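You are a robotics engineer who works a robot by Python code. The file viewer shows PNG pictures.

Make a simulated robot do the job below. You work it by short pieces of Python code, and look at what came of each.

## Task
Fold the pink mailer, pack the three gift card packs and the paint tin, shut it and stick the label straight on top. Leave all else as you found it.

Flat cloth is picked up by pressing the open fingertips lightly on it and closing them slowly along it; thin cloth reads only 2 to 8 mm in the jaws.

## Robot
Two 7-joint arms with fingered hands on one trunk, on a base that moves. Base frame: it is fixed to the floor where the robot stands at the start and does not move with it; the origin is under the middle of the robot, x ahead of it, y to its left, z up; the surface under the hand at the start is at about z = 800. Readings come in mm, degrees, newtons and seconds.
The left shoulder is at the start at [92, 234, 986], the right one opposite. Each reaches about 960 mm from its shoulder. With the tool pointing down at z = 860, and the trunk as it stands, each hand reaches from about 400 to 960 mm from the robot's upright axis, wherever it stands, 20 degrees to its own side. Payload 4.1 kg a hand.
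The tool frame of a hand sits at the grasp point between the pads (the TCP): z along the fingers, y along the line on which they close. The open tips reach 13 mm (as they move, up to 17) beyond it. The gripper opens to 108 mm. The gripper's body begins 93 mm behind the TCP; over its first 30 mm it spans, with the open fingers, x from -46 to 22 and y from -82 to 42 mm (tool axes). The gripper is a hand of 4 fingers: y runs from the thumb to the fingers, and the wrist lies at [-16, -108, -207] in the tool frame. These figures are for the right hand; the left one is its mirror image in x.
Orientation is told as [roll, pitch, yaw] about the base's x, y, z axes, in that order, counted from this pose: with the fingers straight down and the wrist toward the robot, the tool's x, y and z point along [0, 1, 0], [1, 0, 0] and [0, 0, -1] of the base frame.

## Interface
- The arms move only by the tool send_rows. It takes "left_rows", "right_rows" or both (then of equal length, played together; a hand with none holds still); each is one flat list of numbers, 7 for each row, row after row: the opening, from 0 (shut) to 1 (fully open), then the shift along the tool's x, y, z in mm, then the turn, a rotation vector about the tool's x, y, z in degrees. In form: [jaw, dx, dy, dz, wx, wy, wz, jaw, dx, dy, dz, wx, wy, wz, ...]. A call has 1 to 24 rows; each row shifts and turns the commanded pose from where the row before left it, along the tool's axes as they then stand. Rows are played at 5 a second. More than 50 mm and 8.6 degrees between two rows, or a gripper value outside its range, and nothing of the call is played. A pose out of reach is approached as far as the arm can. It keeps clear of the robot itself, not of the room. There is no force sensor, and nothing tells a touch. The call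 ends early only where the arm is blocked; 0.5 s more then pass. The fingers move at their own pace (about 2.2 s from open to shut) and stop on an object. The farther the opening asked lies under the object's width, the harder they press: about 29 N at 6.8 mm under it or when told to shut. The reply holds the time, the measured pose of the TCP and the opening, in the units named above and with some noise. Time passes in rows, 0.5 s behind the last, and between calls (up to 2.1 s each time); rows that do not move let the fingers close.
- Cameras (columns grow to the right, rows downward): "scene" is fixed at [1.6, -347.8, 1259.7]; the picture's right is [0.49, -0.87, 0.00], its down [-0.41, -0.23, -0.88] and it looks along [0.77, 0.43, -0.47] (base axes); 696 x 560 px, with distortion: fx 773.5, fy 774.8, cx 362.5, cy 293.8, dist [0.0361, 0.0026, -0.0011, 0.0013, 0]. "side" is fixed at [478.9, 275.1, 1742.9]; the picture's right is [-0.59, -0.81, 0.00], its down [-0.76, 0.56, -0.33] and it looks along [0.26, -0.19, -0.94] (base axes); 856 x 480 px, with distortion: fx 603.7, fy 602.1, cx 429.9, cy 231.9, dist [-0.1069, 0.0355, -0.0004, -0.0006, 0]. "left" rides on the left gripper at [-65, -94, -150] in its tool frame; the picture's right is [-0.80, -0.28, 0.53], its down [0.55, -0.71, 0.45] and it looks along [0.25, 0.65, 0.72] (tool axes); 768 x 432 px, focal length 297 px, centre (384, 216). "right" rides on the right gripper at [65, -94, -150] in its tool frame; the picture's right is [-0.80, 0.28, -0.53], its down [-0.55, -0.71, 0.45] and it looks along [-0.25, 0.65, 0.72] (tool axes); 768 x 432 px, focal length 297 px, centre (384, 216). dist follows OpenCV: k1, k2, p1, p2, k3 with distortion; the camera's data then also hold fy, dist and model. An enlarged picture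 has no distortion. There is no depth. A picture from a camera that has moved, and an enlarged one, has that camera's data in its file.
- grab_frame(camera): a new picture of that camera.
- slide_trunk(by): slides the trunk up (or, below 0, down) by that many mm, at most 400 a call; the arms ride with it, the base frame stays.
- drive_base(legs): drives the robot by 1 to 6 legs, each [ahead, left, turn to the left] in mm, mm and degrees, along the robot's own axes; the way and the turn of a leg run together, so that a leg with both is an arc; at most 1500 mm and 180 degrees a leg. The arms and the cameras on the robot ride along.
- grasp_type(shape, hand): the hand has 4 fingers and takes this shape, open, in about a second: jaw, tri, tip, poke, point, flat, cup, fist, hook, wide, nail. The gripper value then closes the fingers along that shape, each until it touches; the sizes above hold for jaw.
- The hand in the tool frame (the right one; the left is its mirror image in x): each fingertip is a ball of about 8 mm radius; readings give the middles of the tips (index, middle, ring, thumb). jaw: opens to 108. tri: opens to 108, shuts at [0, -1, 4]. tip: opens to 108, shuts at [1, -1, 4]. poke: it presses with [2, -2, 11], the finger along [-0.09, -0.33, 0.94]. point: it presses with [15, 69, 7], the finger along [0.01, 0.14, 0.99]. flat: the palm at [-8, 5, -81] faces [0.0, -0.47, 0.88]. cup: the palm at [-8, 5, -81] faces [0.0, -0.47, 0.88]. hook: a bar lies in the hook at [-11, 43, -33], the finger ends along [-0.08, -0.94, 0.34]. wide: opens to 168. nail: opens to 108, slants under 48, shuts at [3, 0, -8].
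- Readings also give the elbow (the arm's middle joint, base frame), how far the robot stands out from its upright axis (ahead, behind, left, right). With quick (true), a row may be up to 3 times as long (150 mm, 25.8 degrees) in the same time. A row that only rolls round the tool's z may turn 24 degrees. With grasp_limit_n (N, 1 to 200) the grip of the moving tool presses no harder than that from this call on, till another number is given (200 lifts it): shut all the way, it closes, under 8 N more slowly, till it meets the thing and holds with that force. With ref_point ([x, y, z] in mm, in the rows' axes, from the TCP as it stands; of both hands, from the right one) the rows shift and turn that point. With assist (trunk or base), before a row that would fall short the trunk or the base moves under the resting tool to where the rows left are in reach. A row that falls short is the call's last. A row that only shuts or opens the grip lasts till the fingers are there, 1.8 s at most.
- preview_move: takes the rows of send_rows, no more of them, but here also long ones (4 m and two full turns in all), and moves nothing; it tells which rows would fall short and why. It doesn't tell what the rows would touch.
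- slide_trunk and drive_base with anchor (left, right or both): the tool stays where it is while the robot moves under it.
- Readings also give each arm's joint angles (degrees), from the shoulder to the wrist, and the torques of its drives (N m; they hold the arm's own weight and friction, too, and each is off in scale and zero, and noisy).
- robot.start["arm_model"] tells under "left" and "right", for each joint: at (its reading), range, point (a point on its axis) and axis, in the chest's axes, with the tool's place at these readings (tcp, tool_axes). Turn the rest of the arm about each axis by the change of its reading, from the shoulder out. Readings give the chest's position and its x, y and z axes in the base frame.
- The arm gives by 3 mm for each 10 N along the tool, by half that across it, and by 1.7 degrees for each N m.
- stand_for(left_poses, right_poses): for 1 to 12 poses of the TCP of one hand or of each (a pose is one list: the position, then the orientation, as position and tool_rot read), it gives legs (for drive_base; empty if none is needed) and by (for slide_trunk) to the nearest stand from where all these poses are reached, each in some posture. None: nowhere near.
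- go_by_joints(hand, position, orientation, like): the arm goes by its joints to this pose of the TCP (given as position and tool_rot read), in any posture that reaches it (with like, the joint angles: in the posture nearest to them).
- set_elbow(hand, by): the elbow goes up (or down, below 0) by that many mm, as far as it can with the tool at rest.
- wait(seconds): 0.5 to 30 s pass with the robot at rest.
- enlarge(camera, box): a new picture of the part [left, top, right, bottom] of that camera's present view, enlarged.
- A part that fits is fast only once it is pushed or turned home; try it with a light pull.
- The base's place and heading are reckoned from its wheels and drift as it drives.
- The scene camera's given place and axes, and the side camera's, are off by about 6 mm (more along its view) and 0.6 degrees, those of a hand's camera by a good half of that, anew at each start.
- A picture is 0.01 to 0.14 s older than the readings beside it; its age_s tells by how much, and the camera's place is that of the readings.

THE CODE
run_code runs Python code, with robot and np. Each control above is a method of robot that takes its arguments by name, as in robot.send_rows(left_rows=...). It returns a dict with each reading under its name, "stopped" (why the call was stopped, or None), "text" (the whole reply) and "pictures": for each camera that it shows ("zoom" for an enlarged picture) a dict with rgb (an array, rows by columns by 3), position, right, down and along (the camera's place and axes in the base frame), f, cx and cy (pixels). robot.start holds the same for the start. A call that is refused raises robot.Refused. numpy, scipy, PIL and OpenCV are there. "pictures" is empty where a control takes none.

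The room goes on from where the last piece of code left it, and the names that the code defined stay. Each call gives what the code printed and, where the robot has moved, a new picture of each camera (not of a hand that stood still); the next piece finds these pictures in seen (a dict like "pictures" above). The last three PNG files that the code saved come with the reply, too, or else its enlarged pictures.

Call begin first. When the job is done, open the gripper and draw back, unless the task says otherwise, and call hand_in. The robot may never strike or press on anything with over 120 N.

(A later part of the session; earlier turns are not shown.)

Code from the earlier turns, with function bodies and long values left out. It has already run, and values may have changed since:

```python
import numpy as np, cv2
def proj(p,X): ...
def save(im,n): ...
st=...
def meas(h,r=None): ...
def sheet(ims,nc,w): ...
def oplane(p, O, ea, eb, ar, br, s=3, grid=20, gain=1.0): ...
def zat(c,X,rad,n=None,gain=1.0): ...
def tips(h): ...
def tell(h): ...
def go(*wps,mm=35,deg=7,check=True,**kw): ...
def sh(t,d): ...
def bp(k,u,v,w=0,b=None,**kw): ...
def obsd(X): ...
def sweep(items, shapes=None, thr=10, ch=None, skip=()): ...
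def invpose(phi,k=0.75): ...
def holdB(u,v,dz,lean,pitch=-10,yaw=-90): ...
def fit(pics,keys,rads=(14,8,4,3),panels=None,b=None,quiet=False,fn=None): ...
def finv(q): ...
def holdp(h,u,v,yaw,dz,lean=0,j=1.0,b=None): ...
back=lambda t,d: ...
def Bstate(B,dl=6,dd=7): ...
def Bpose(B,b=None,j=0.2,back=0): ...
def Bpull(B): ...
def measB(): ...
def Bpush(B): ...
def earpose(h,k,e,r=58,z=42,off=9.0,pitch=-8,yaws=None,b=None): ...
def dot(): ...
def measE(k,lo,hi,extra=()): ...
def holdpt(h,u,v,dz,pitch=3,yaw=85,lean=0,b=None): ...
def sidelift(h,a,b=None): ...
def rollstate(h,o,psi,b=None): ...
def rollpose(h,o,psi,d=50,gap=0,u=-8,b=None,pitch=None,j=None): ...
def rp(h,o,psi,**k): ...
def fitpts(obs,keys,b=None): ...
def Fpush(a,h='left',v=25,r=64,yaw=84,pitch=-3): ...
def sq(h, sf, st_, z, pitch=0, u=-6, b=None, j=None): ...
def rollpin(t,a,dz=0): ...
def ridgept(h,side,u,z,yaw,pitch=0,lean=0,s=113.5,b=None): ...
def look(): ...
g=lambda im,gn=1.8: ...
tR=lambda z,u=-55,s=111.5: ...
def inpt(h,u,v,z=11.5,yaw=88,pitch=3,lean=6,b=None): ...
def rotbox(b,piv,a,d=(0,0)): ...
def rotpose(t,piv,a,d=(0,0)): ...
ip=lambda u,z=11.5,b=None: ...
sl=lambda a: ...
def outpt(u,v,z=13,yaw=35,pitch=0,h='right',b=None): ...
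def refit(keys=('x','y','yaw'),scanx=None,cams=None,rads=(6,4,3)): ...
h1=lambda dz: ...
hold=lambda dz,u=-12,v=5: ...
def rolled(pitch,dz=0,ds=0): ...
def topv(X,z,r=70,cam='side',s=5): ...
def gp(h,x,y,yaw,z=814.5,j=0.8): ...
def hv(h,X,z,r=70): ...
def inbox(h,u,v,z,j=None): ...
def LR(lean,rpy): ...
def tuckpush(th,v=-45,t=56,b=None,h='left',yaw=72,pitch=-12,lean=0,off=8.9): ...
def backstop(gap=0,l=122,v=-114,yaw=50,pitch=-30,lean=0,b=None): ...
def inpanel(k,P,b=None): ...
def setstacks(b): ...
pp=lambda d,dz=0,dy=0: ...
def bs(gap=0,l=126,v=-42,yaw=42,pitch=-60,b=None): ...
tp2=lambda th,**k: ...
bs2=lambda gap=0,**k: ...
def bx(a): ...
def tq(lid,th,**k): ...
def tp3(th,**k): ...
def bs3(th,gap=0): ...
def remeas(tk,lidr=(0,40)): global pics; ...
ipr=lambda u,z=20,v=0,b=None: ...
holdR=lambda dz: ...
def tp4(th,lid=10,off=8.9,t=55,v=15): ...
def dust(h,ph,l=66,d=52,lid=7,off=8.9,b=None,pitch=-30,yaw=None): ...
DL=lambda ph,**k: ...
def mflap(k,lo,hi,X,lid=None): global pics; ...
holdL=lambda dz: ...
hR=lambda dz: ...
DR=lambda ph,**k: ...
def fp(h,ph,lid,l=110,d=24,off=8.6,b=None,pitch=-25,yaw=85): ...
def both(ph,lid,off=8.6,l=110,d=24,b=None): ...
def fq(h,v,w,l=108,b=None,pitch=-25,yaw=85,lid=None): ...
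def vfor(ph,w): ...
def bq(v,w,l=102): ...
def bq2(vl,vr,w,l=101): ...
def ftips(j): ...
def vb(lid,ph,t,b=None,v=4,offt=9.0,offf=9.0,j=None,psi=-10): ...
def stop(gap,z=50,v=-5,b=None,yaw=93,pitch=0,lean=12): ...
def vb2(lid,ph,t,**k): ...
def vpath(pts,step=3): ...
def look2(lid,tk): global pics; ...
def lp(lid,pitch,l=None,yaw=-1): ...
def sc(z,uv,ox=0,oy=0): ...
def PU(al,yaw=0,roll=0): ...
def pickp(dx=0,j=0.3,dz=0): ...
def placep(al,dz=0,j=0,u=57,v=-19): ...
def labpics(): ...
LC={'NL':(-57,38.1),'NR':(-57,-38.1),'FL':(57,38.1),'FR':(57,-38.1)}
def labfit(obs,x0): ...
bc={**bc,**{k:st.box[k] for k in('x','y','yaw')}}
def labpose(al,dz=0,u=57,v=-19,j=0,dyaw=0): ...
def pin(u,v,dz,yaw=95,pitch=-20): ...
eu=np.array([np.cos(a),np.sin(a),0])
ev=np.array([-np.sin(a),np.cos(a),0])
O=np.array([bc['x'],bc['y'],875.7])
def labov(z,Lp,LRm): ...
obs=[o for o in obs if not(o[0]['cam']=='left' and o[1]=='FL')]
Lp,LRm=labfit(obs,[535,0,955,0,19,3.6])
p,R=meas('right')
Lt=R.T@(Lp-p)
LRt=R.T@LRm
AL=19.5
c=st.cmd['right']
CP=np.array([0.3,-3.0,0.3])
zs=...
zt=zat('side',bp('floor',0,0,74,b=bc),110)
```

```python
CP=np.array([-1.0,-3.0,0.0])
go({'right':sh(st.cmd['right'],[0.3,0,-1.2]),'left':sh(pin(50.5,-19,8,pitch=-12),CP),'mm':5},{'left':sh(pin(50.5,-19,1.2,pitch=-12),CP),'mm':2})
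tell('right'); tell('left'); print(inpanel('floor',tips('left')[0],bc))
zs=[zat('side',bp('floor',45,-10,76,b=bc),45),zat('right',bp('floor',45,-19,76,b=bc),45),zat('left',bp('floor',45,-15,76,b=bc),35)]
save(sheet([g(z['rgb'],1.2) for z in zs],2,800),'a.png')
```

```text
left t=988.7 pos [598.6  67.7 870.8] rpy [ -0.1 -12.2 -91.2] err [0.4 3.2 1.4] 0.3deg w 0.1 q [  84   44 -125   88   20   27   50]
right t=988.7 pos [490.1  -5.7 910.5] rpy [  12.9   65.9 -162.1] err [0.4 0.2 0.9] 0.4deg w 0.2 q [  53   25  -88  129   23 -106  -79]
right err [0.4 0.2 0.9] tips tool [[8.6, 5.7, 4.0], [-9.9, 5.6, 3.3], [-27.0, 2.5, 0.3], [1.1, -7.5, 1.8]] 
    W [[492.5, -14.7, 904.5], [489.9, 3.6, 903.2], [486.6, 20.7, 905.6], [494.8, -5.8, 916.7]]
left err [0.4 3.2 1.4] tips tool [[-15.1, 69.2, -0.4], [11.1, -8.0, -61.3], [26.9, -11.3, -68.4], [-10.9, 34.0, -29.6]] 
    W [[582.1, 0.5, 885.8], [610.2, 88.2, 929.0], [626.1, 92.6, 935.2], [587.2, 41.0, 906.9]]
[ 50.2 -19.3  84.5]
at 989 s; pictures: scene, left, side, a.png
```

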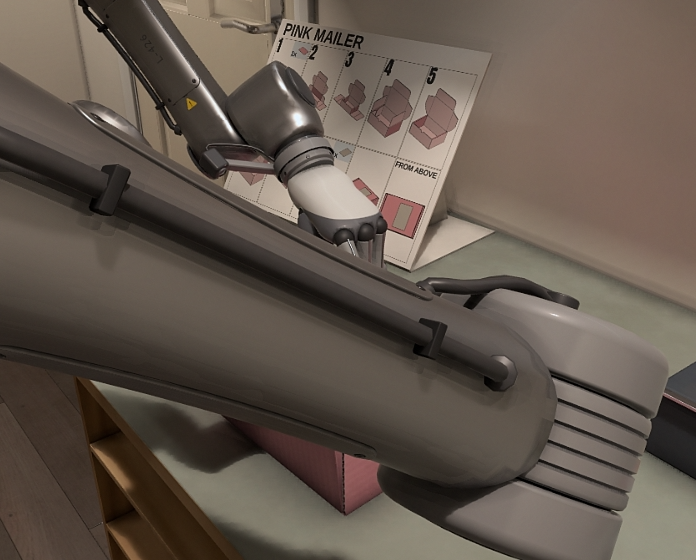

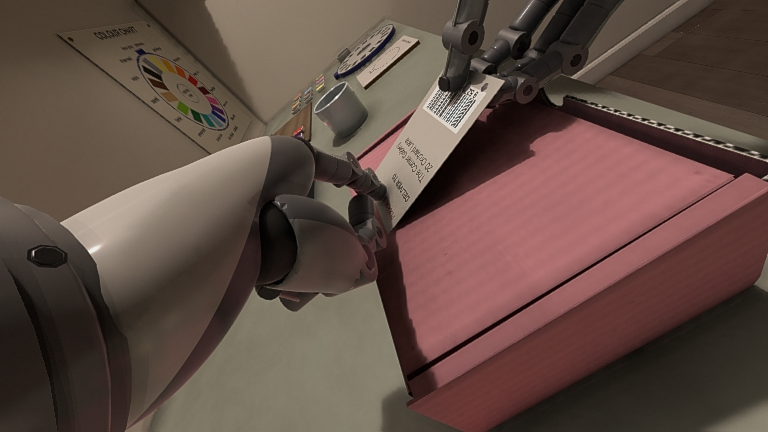

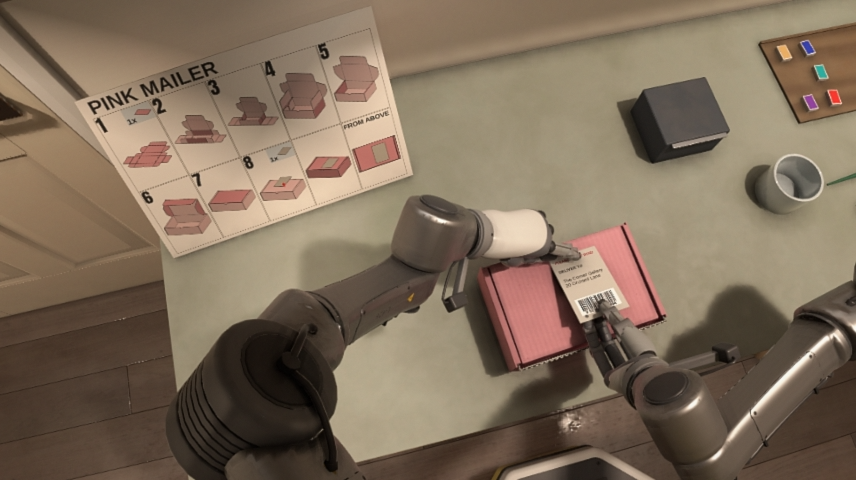

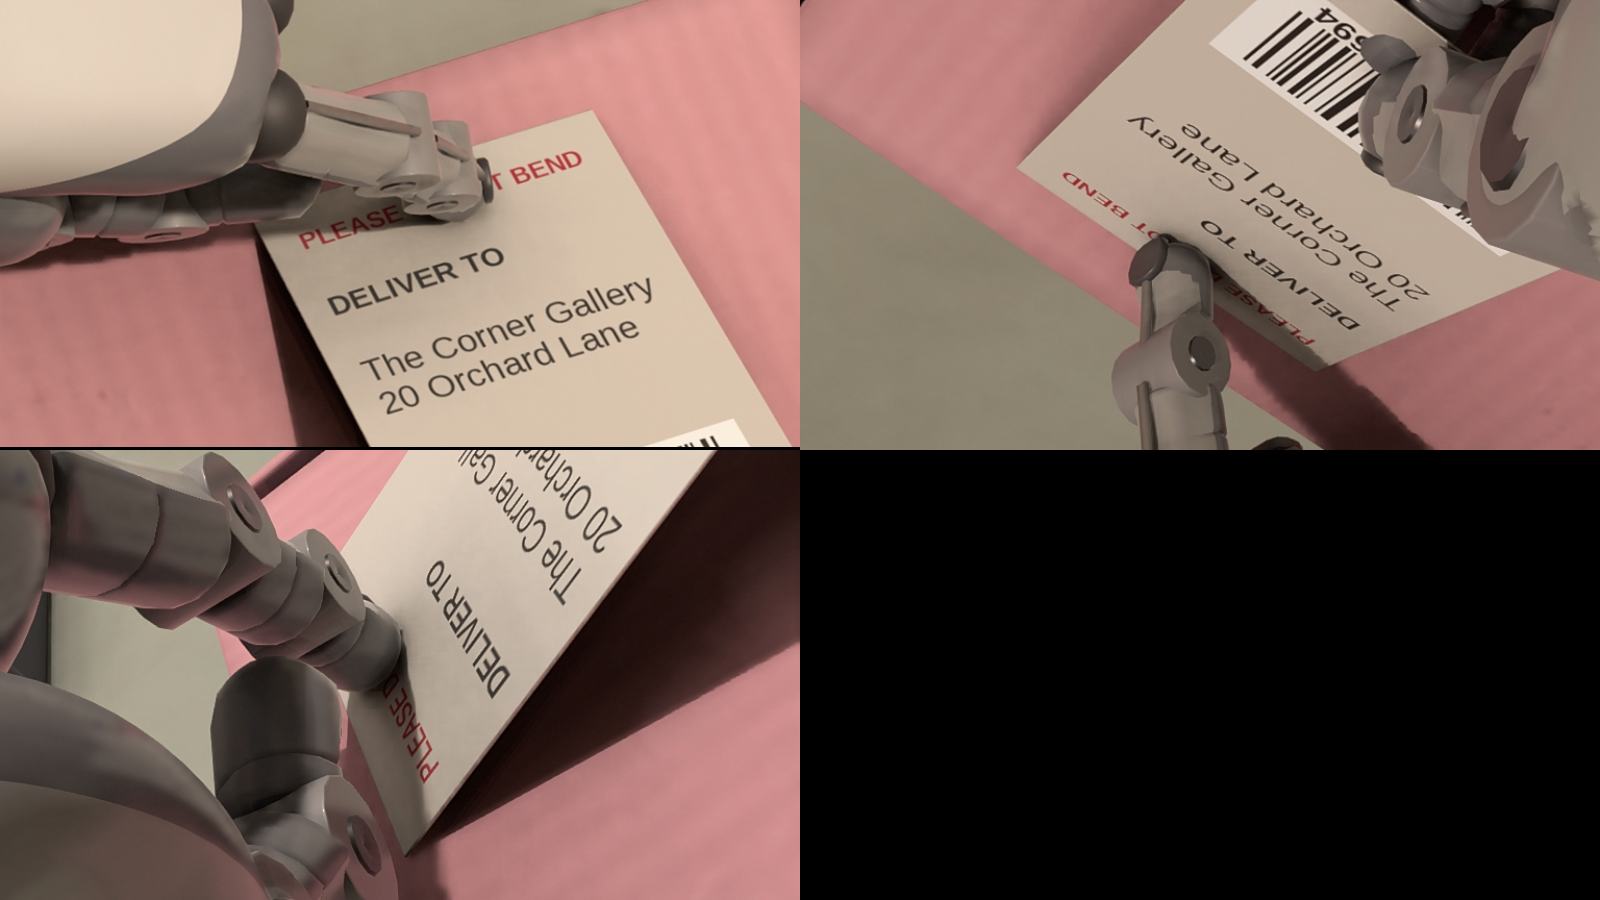

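```python
c=st.cmd['right']
sweep([(d,{'right':(c[0]-eu*d+[0,0,0.5],c[1],0.08)},bc) for d in (0,6,12,20,30,45,60)],thr=10)
go({'left':sh(st.cmd['left'],[0,0,-2.0]),'n':3})
go({'right':(c[0]+[0,0,0.5],c[1],0.08),'n':2},{'right':(None,None,0.08),'n':4})
tell('right'); tell('left')
go({'right':(c[0]-eu*6+[0,0,0.5],c[1],0.08),'mm':2})
zs=[zat('side',bp('floor',0,-19,86,b=bc),65),zat('right',bp('floor',0,-19,86,b=bc),65),zat('left',bp('floor',-20,-10,90,b=bc),60)]
save(sheet([g(z['rgb'],1.3) for z in zs],2,800),'a.png')
zt=zat('side',bp('floor',0,0,74,b=bc),110)
save(oplane(zt,O,-ev,-eu,(-135,135),(-100,100),s=4,grid=20,gain=1.3),'b.png')
```

```text
r:middle2/F 7@0; r:middle1/F 7@0; r:ring2/F 8@0; r:middle2/tuck 9@0; r:middle2/lid 9@0; r:middletip/F 9@20; r:ring1/F 9@0; r:middletip/lid 9@0; r:middletip/tuck 10@12; r:ring2/lid 10@0; r:ring2/tuck 10@0
left t=989.8 pos [597.9  66.3 870.2] rpy [ -0.1 -12.6 -91.4] err [-0.3  1.8  2.8] 0.6deg w 0.1 q [  84   44 -125   88   20   27   50]
right t=991.7 pos [490.   -5.7 910.6] rpy [  12.9   65.9 -162.1] err [0.3 0.2 0.5] 0.4deg w 6.3 q [  53   25  -88  129   23 -106  -79]
right err [0.3 0.2 0.5] tips tool [[8.3, 10.7, 3.5], [-10.1, 9.2, 3.7], [-27.2, 7.9, 0.1], [0.8, -10.4, 3.1]] 
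    W [[489.9, -15.0, 900.2], [488.7, 3.4, 899.8], [484.1, 20.3, 900.9], [496.9, -5.0, 918.9]]
left err [-0.4  1.7  2.8] tips tool [[-15.5, 67.9, -0.3], [11.1, -8.0, -61.3], [26.9, -11.3, -68.4], [-10.9, 34.0, -29.6]] 
    W [[580.7, 0.4, 885.4], [609.5, 87.2, 928.2], [625.5, 91.6, 934.4], [586.3, 39.8, 906.6]]
right t=992.8 pos [483.6  -7.5 910.9] rpy [  12.9   65.9 -162.2] err [-0.1 -1.3  0.8] 0.3deg w 6.9 q [  52   25  -88  130   23 -107  -79]
at 993 s; pictures: scene, right, left, side, a.png, b.png
```

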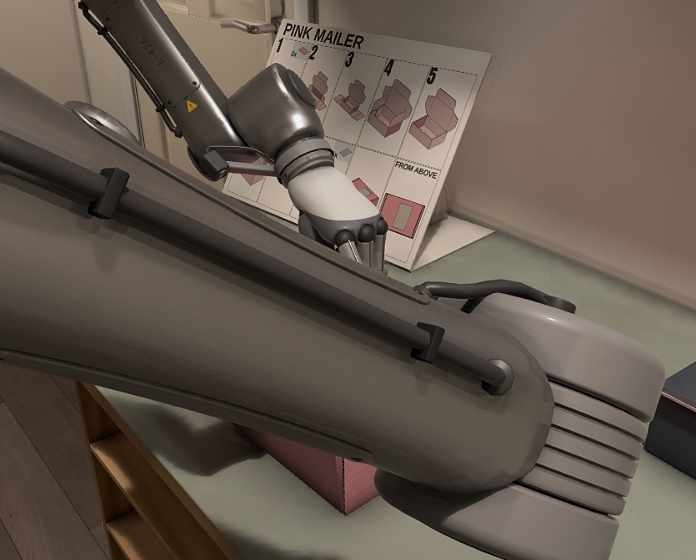

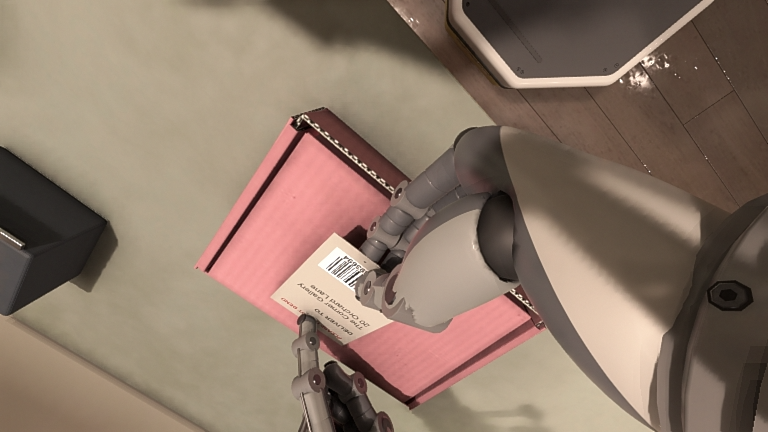

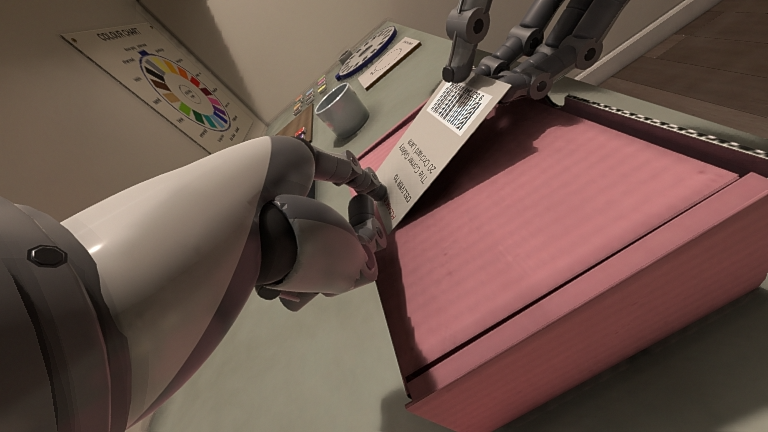

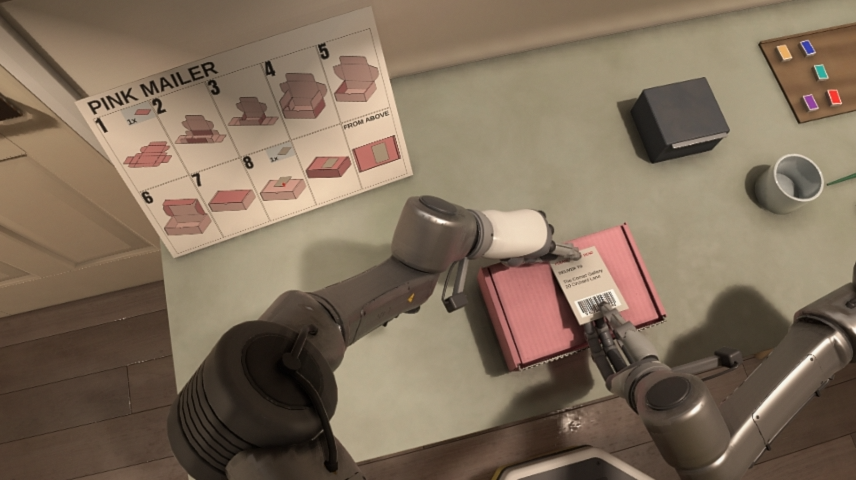

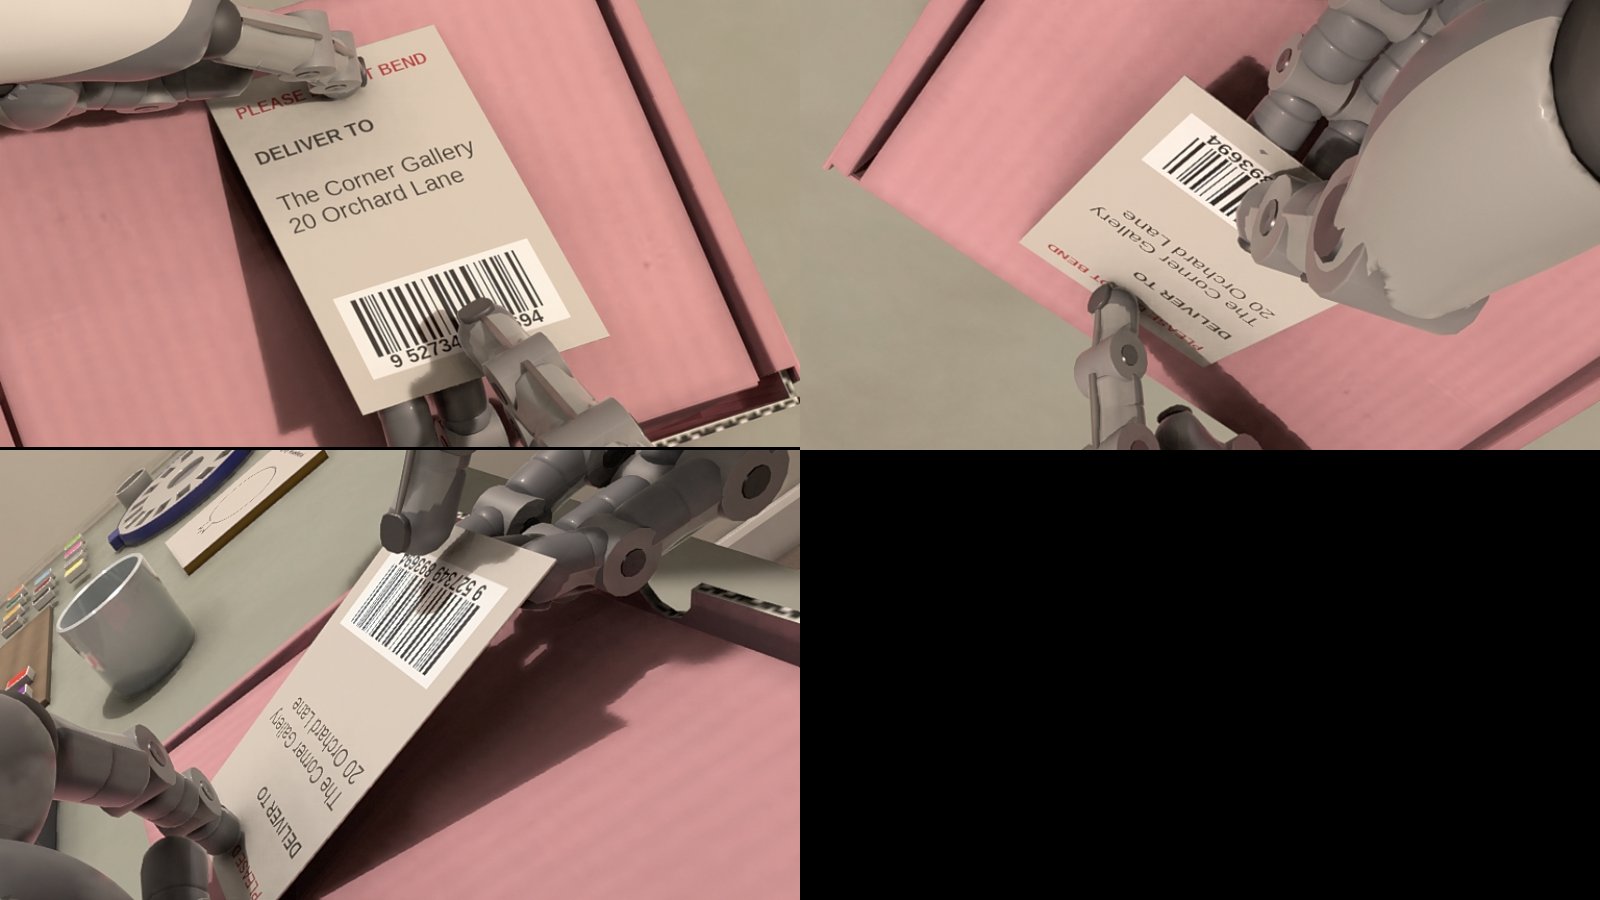

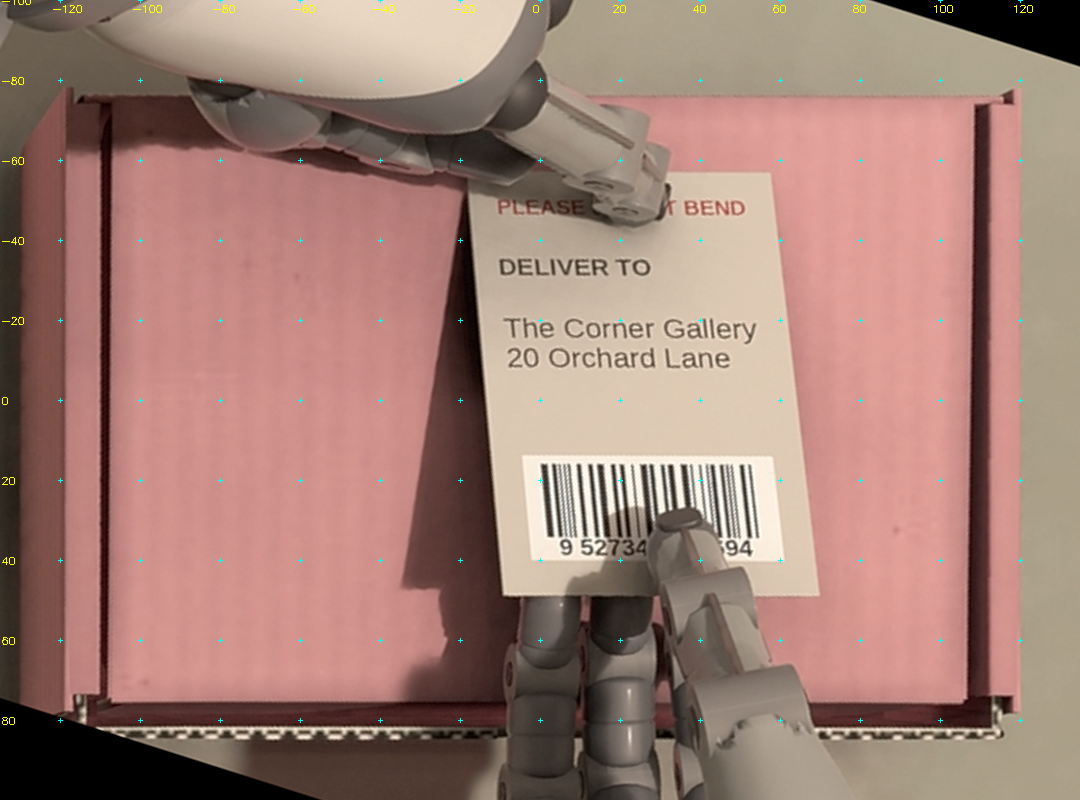

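```python
cl=st.cmd['left']
go({'right':(c[0]-eu*12+[0,0,-3],c[1],0.08),'left':sh(cl,[0,0,-0.8]),'mm':1.5},{'right':(c[0]-eu*24+[0,0,-4],c[1],0.08),'left':sh(cl,[0,0,-1.8]),'mm':1.5},{'right':(c[0]-eu*32+[0,0,8],c[1],0.08),'mm':5})
tell('right'); tell('left')
zs=[zat('side',bp('floor',0,-19,76,b=bc),65),zat('right',bp('floor',0,-19,76,b=bc),65),zat('left',bp('floor',-10,-10,80,b=bc),60)]
save(sheet([g(z['rgb'],1.3) for z in zs],2,800),'a.png')
zt=zat('side',bp('floor',0,0,74,b=bc),110)
save(oplane(zt,O,-ev,-eu,(-135,135),(-100,100),s=4,grid=20,gain=1.3),'b.png')
```

```text
left t=996.7 pos [598.4  67.8 867. ] rpy [ -0.2 -12.4 -91.3] err [0.2 3.3 1.4] 0.5deg w 103.9 q [  84   44 -125   88   20   27   50]
right t=996.7 pos [458.5  -7.8 917.5] rpy [  13.    65.9 -162.2] err [ 0.8  0.1 -0.1] 0.2deg w 11.4 q [  52   24  -89  133   22 -111  -76]
right err [ 0.8  0.1 -0.1] tips tool [[7.6, 12.1, 4.0], [-10.0, 11.9, 3.5], [-27.5, 12.7, 0.0], [-0.9, -12.6, 2.6]] 
    W [[458.3, -16.6, 905.6], [456.1, 0.8, 904.3], [450.8, 17.8, 903.4], [465.7, -5.2, 927.9]]
left err [0.2 3.3 1.4] tips tool [[-15.0, 66.9, -0.3], [11.1, -8.0, -61.3], [26.9, -11.3, -68.4], [-10.9, 34.0, -29.6]] 
    W [[582.0, 2.9, 881.7], [610.2, 88.5, 925.1], [626.1, 92.9, 931.3], [587.0, 41.2, 903.2]]
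at 997 s; pictures: scene, right, side, a.png, b.png
```

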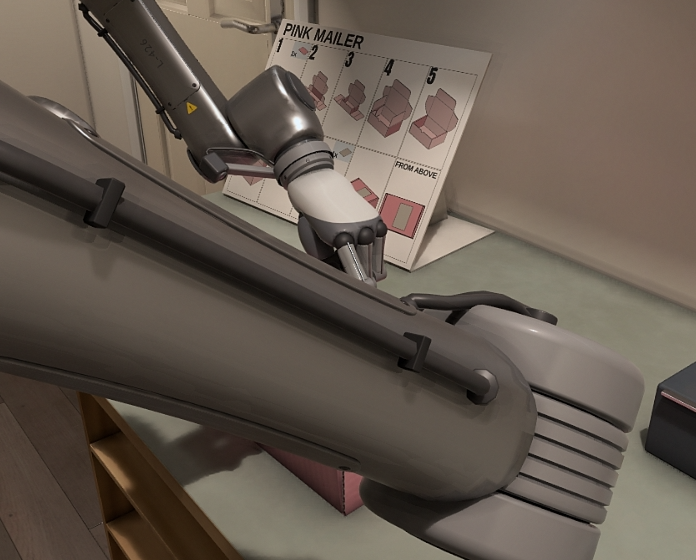

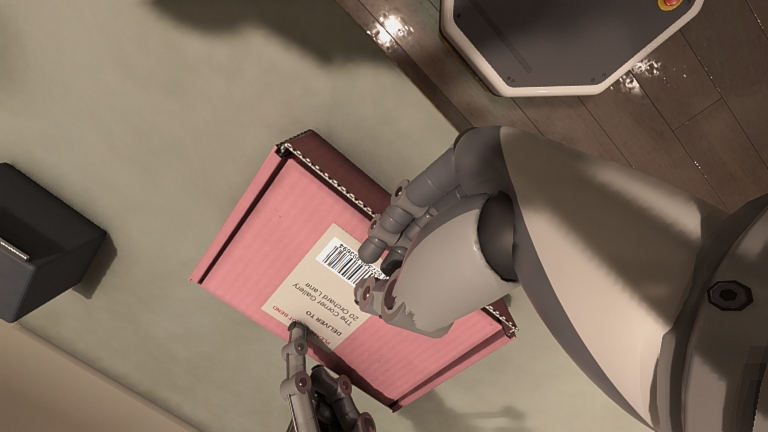

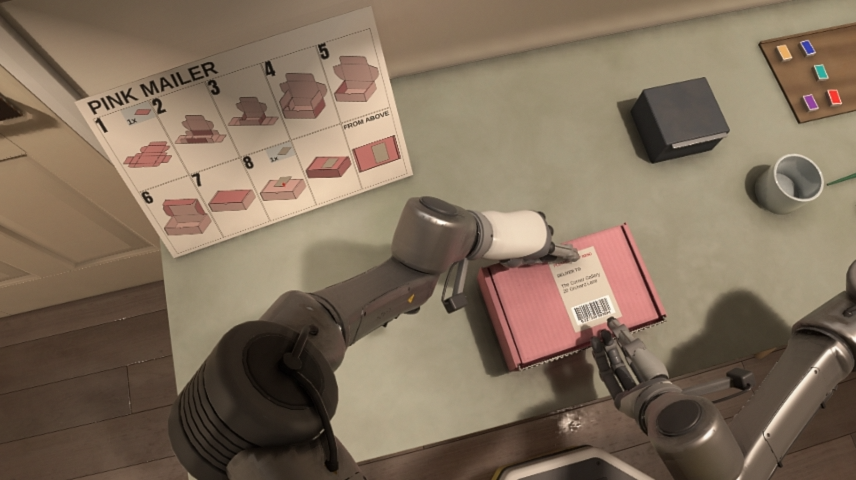

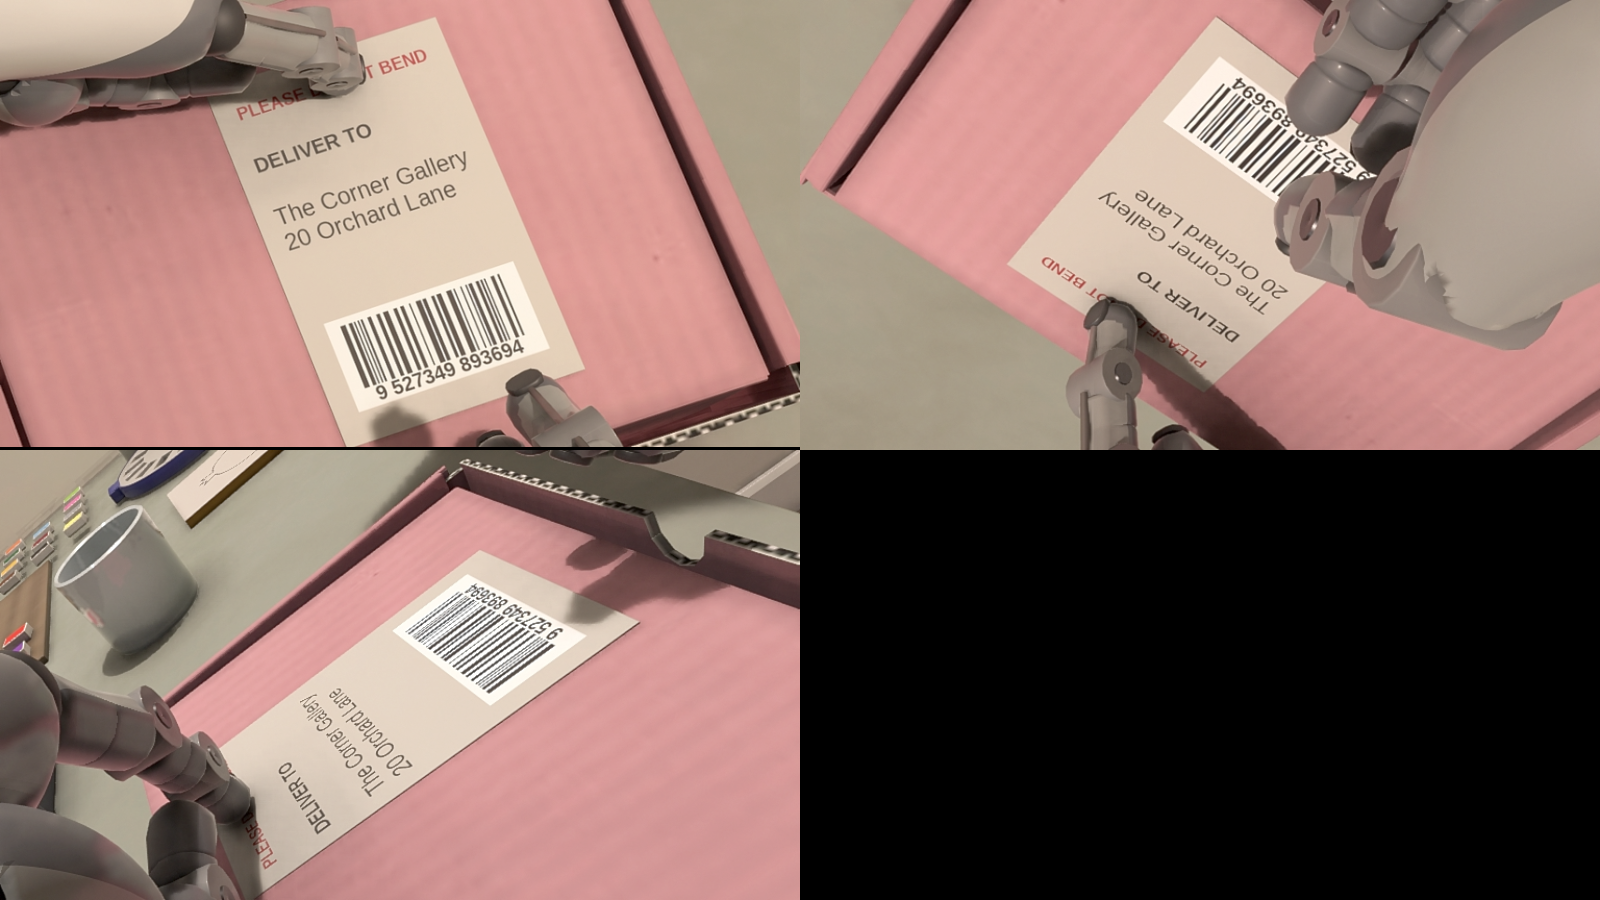

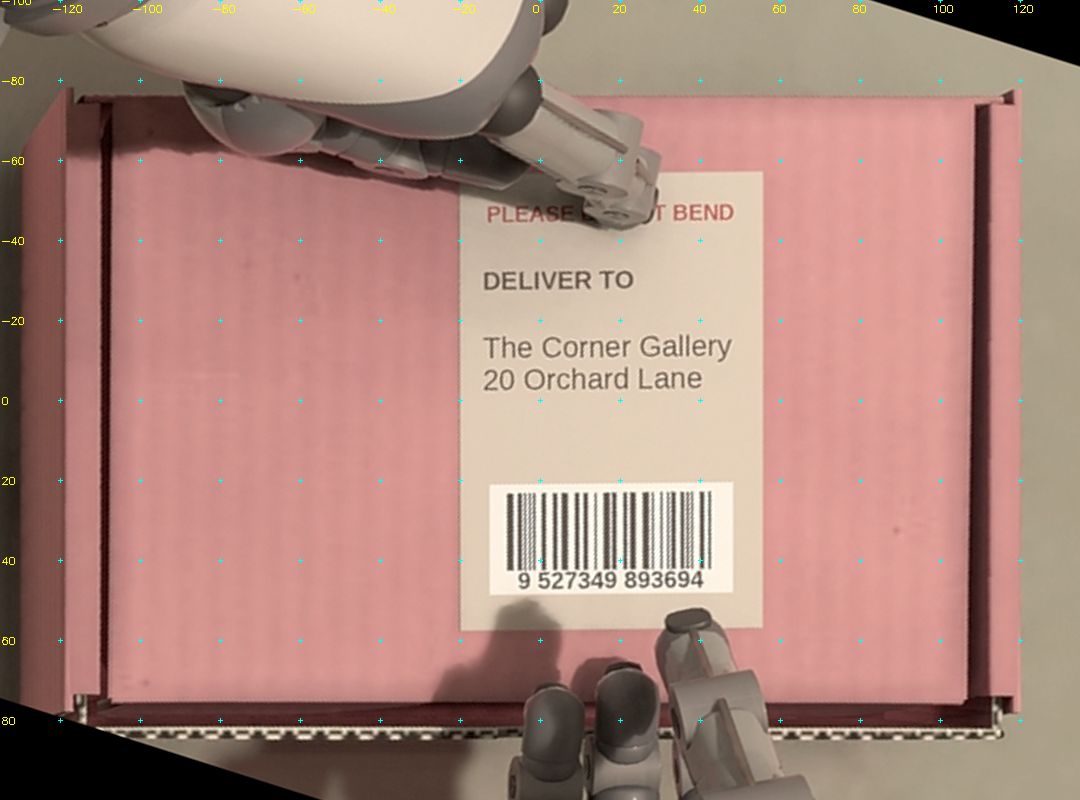

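```python
cr=st.cmd['right']
go({'right':(cr[0]+[5,-40,25],cr[1],0.3),'mm':12},{'right':(np.array([520,-190,960.]),PU(22,20),0.5),'mm':25})
CP=np.array([-0.3,-3.0,0.0])
def lidz(u): return -1.0-0.026*(76-u)
def press(u,v,depth=3.5,hold=4):
    z=lidz(u)
    go({'left':sh(pin(u,v,z+9,pitch=-8),CP),'mm':20},{'left':sh(pin(u,v,z+2,pitch=-8),CP),'mm':4},{'left':sh(pin(u,v,z-depth,pitch=-8),CP),'mm':2},{'left':(None,None),'n':hold},verbose=False)
    t=tips('left')[0]; e=meas('left')[0]-st.cmd['left'][0]
    print((u,v),'tip',inpanel('floor',t,bc),'z %.1f'%t[2],'err',e,'finger',st.last['left_fingertips'][0])
    go({'left':sh(pin(u,v,z+9,pitch=-8),CP),'mm':5},verbose=False)
sweep([(str((u,v)),{'left':pin(u,v,lidz(u)-3,pitch=-8),'right':st.cmd['right']},bc) for u in(-46,46) for v in(10,-46)],thr=15)
go({'left':sh(st.cmd['left'],[0,0,12]),'mm':4},verbose=False)
press(0,-18)
zt=zat('side',bp('floor',0,0,74,b=bc),110)
save(oplane(zt,O,-ev,-eu,(-135,135),(-100,100),s=4,grid=20,gain=1.3),'b.png')
```

```text
right t=999.4 pos [ 520.8 -190.5  961.5] rpy [  -0.1   68.1 -159.9] err [ 0.8 -0.5  1.5] 0.2deg w 53.1 q [  24   56  -51  144   27  -84 -123]
l:indextip/lid -6@(-46, 10); l:index2/lid 6@(-46, 10); l:middletip/lid 14@(-46, 10); l:middle2/lid 14@(-46, 10)
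(0, -18) tip [  1.3 -20.4  77.3] z 878.7 err [0.8 1.4 0.6] finger [-14.4, 69.6, -1.1]
at 1004 s; pictures: scene, right, left, side, b.png
```

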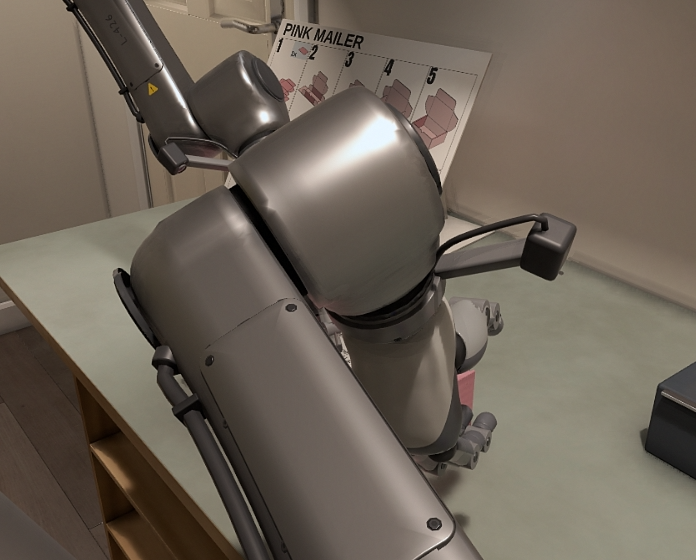

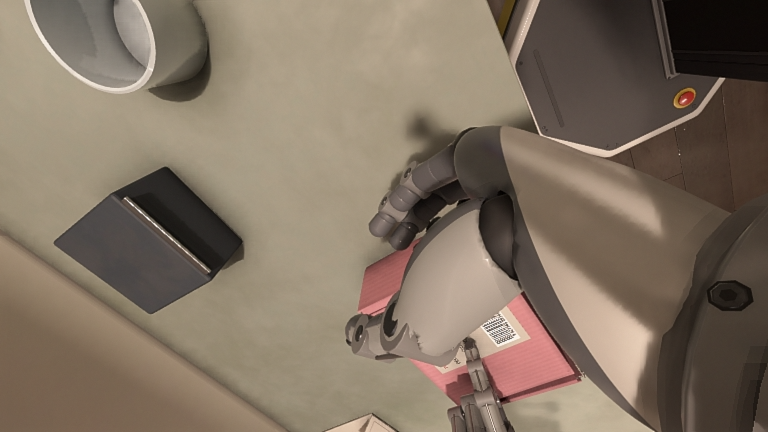

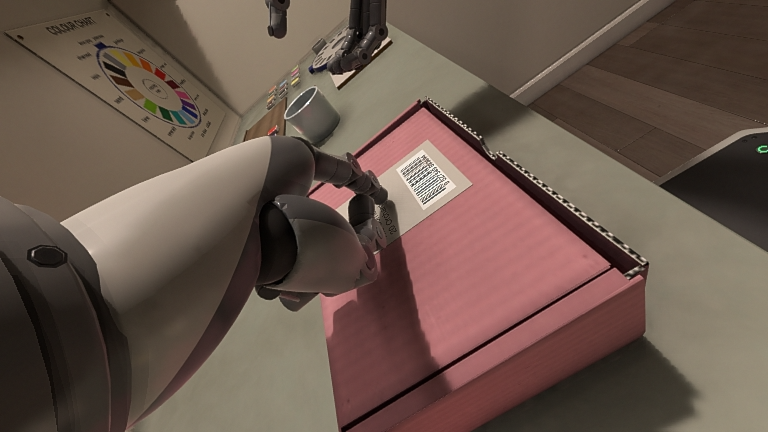

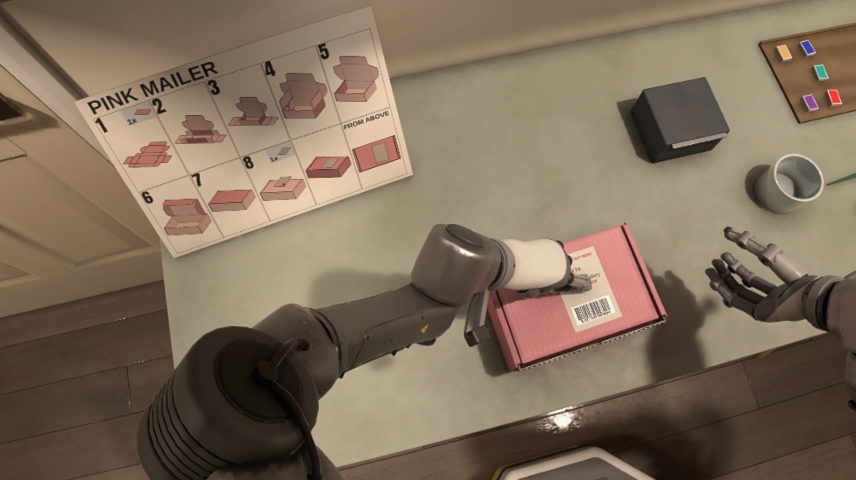

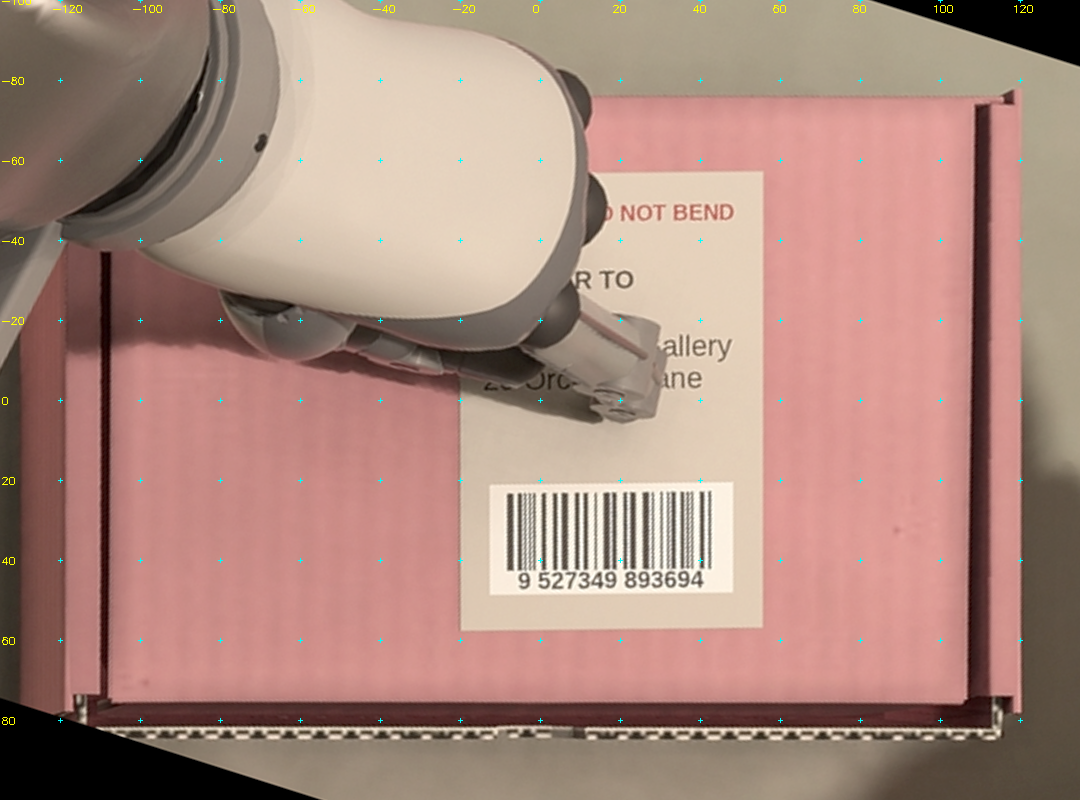

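```python
for u,v in [(0,-18),(45,-18),(46,-45),(0,-45),(-46,-45),(-46,-18),(-46,9),(0,9),(46,9)]:
    press(u,v,depth=5.5,hold=4)
go({'left':sh(pin(10,70,60,pitch=-12),CP),'mm':15})
zt=zat('side',bp('floor',0,0,74,b=bc),110)
save(oplane(zt,O,-ev,-eu,(-135,135),(-100,100),s=4,grid=20,gain=1.3),'b.png')
```

```text
(0, -18) tip [  0.4 -19.9  77.5] z 878.9 err [-0.2  1.3  3. ] finger [-14.5, 69.0, -0.1]
(45, -18) tip [ 45.3 -19.7  79.7] z 881.1 err [0.2 1.8 3.8] finger [-15.0, 69.3, -0.5]
(46, -45) tip [ 45.2 -46.7  79. ] z 880.4 err [-0.3  1.   3. ] finger [-15.5, 68.7, -0.6]
(0, -45) tip [  0.4 -45.   76.2] z 877.6 err [0.3 3.  2.6] finger [-15.0, 68.7, 0.5]
(-46, -45) tip [-46.1 -47.5  76.5] z 877.9 err [-0.2  0.8  3. ] finger [-14.8, 69.2, -0.5]
(-46, -18) tip [-45.9 -19.4  75.9] z 877.2 err [-0.1  2.   1.8] finger [-14.9, 69.3, -1.0]
(-46, 9) tip [-48.5   6.9  75.5] z 876.9 err [-2.1  0.7  1.6] finger [-15.0, 69.1, -1.0]
(0, 9) tip [ 0.6  8.2 78.2] z 879.6 err [0.5 2.5 3.1] finger [-14.9, 69.3, -0.7]
(46, 9) tip [44.8  9.4 77.6] z 879.0 err [-0.5  2.6  1.2] finger [-15.7, 68.3, -1.0]
left t=1041.4 pos [552.9 153.2 924.6] rpy [  0.2 -12.1 -91.2] err [-0.   2.3 -3.6] 0.4deg w 0.2 q [  89   60 -129  102   14   28   50]
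at 1041 s; pictures: scene, left, side, b.png
```

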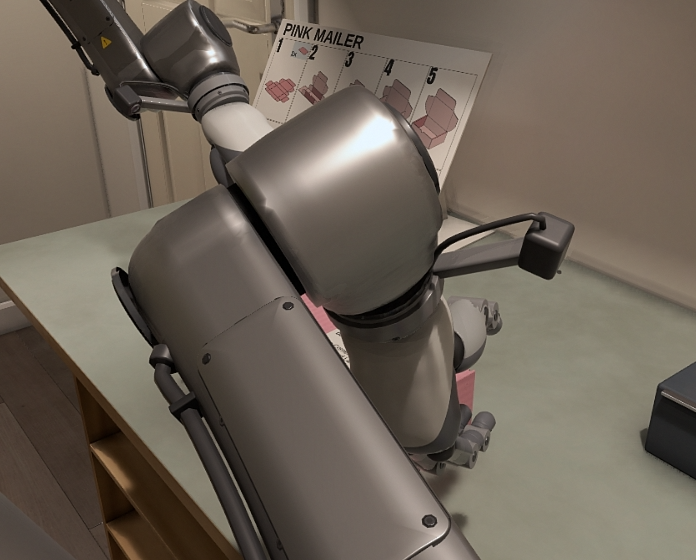

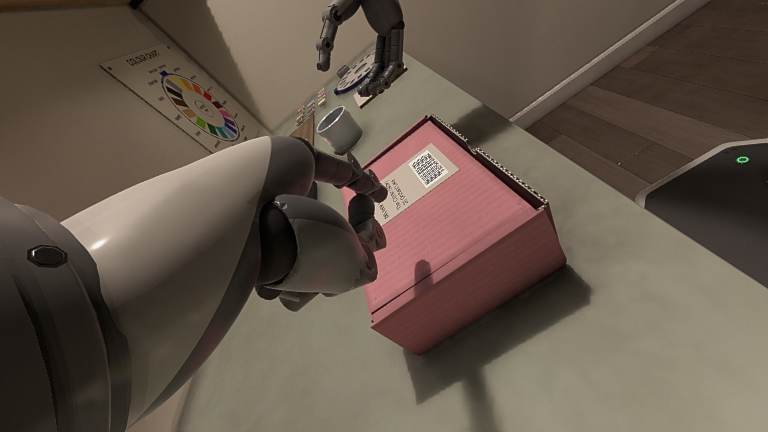

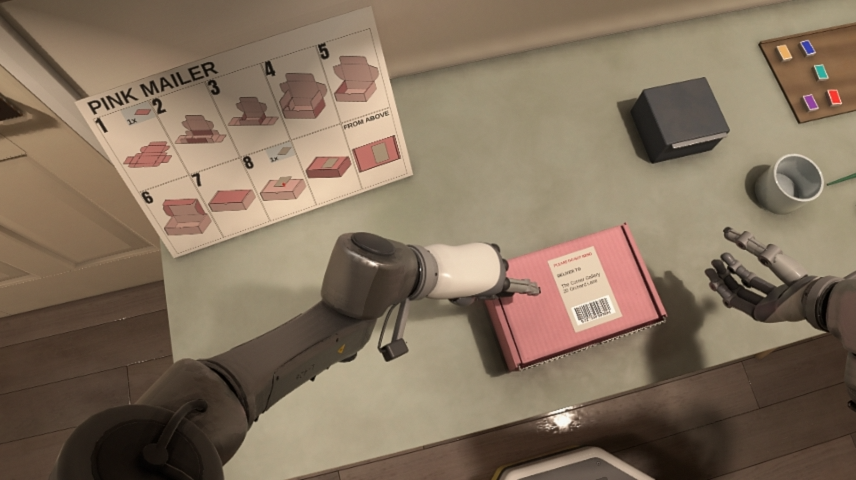

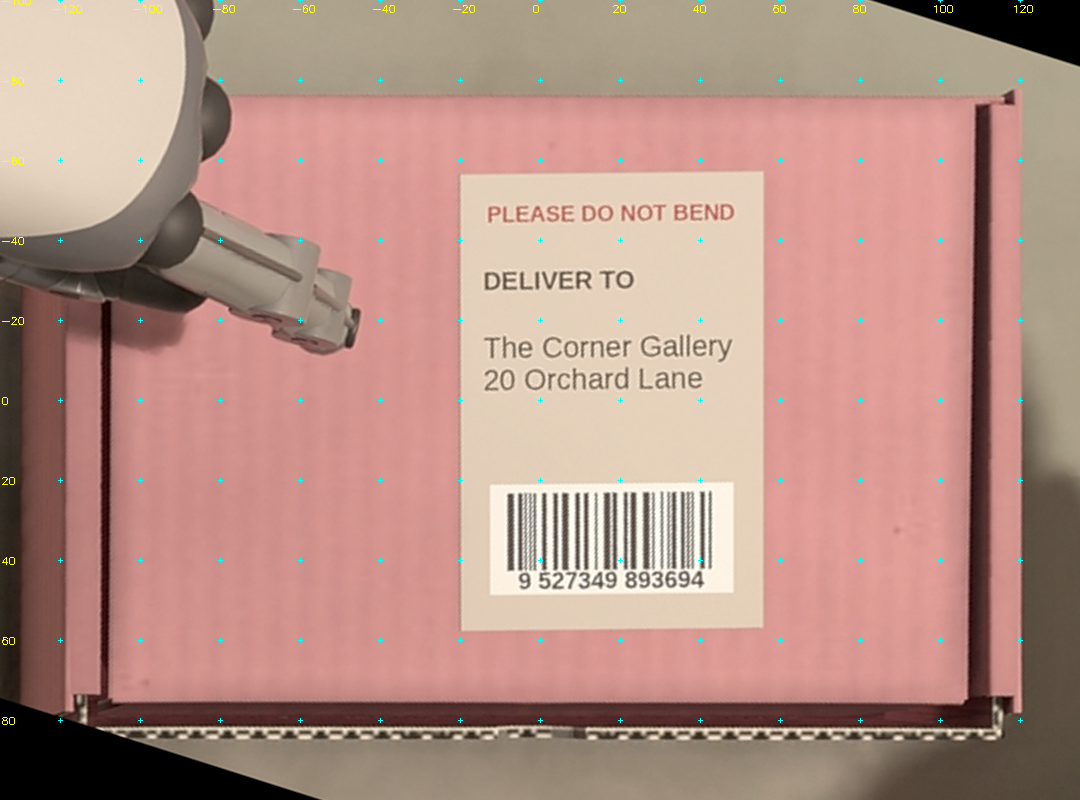

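```python
def rect():
    zt=zat('side',bp('floor',0,0,74,b=bc),110); return oplane(zt,O,-ev,-eu,(-135,135),(-100,100),s=4,grid=0,gain=1.3)
A0=rect(); z=lidz(0)
go({'left':sh(pin(0,-18,z+9,pitch=-8),CP),'mm':20},{'left':sh(pin(0,-18,z-2.5,pitch=-8),CP),'mm':3},{'left':(None,None),'n':2},{'left':sh(pin(0,-11,z-2.5,pitch=-8),CP),'mm':1.5},{'left':(None,None),'n':2})
print(inpanel('floor',tips('left')[0],bc))
go({'left':sh(pin(0,-11,z+10,pitch=-8),CP),'mm':4},{'left':sh(pin(10,70,60,pitch=-12),CP),'mm':15})
A1=rect()
def edge(im,rows,c0,c1):
    a=im[rows[0]:rows[1],c0:c1].astype(float); p=(a[...,1]).mean(0); d=np.abs(np.gradient(p)); i=d.argmax(); w=d[i-2:i+3]; return (c0+(w*np.arange(i-2,i+3)).sum()/w.sum())/4-135
for im in (A0,A1): print('label L %.2f %.2f R %.2f %.2f | lid right edge %.2f %.2f'%(edge(im,(180,230),440,478),edge(im,(570,620),440,478),edge(im,(180,230),745,790),edge(im,(570,620),745,790),edge(im,(180,230),950,982),edge(im,(570,620),950,976)))
save(np.hstack([A0[:,300:],A1[:,300:]]),'b.png')
```

```text
left t=1045.6 pos [545.7  70.8 867.4] rpy [ -0.2  -8.6 -91.2] err [-2.3  0.6 -0.1] 0.7deg w 0.2 q [  84   48 -125   99   15   17   52]
[ -2.1 -13.6  76.7]
left t=1048.7 pos [551.6 153.7 925.5] rpy [  0.  -11.6 -91.1] err [-1.3  2.9 -2.7] 0.5deg w 103.4 q [  89   60 -129  102   12   28   51]
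label L -20.00 -19.84 R 55.80 55.71 | lid right edge 108.46 107.05
label L -20.01 -19.84 R 55.79 55.70 | lid right edge 108.45 107.05
at 1049 s; pictures: scene, left, side, b.png
```

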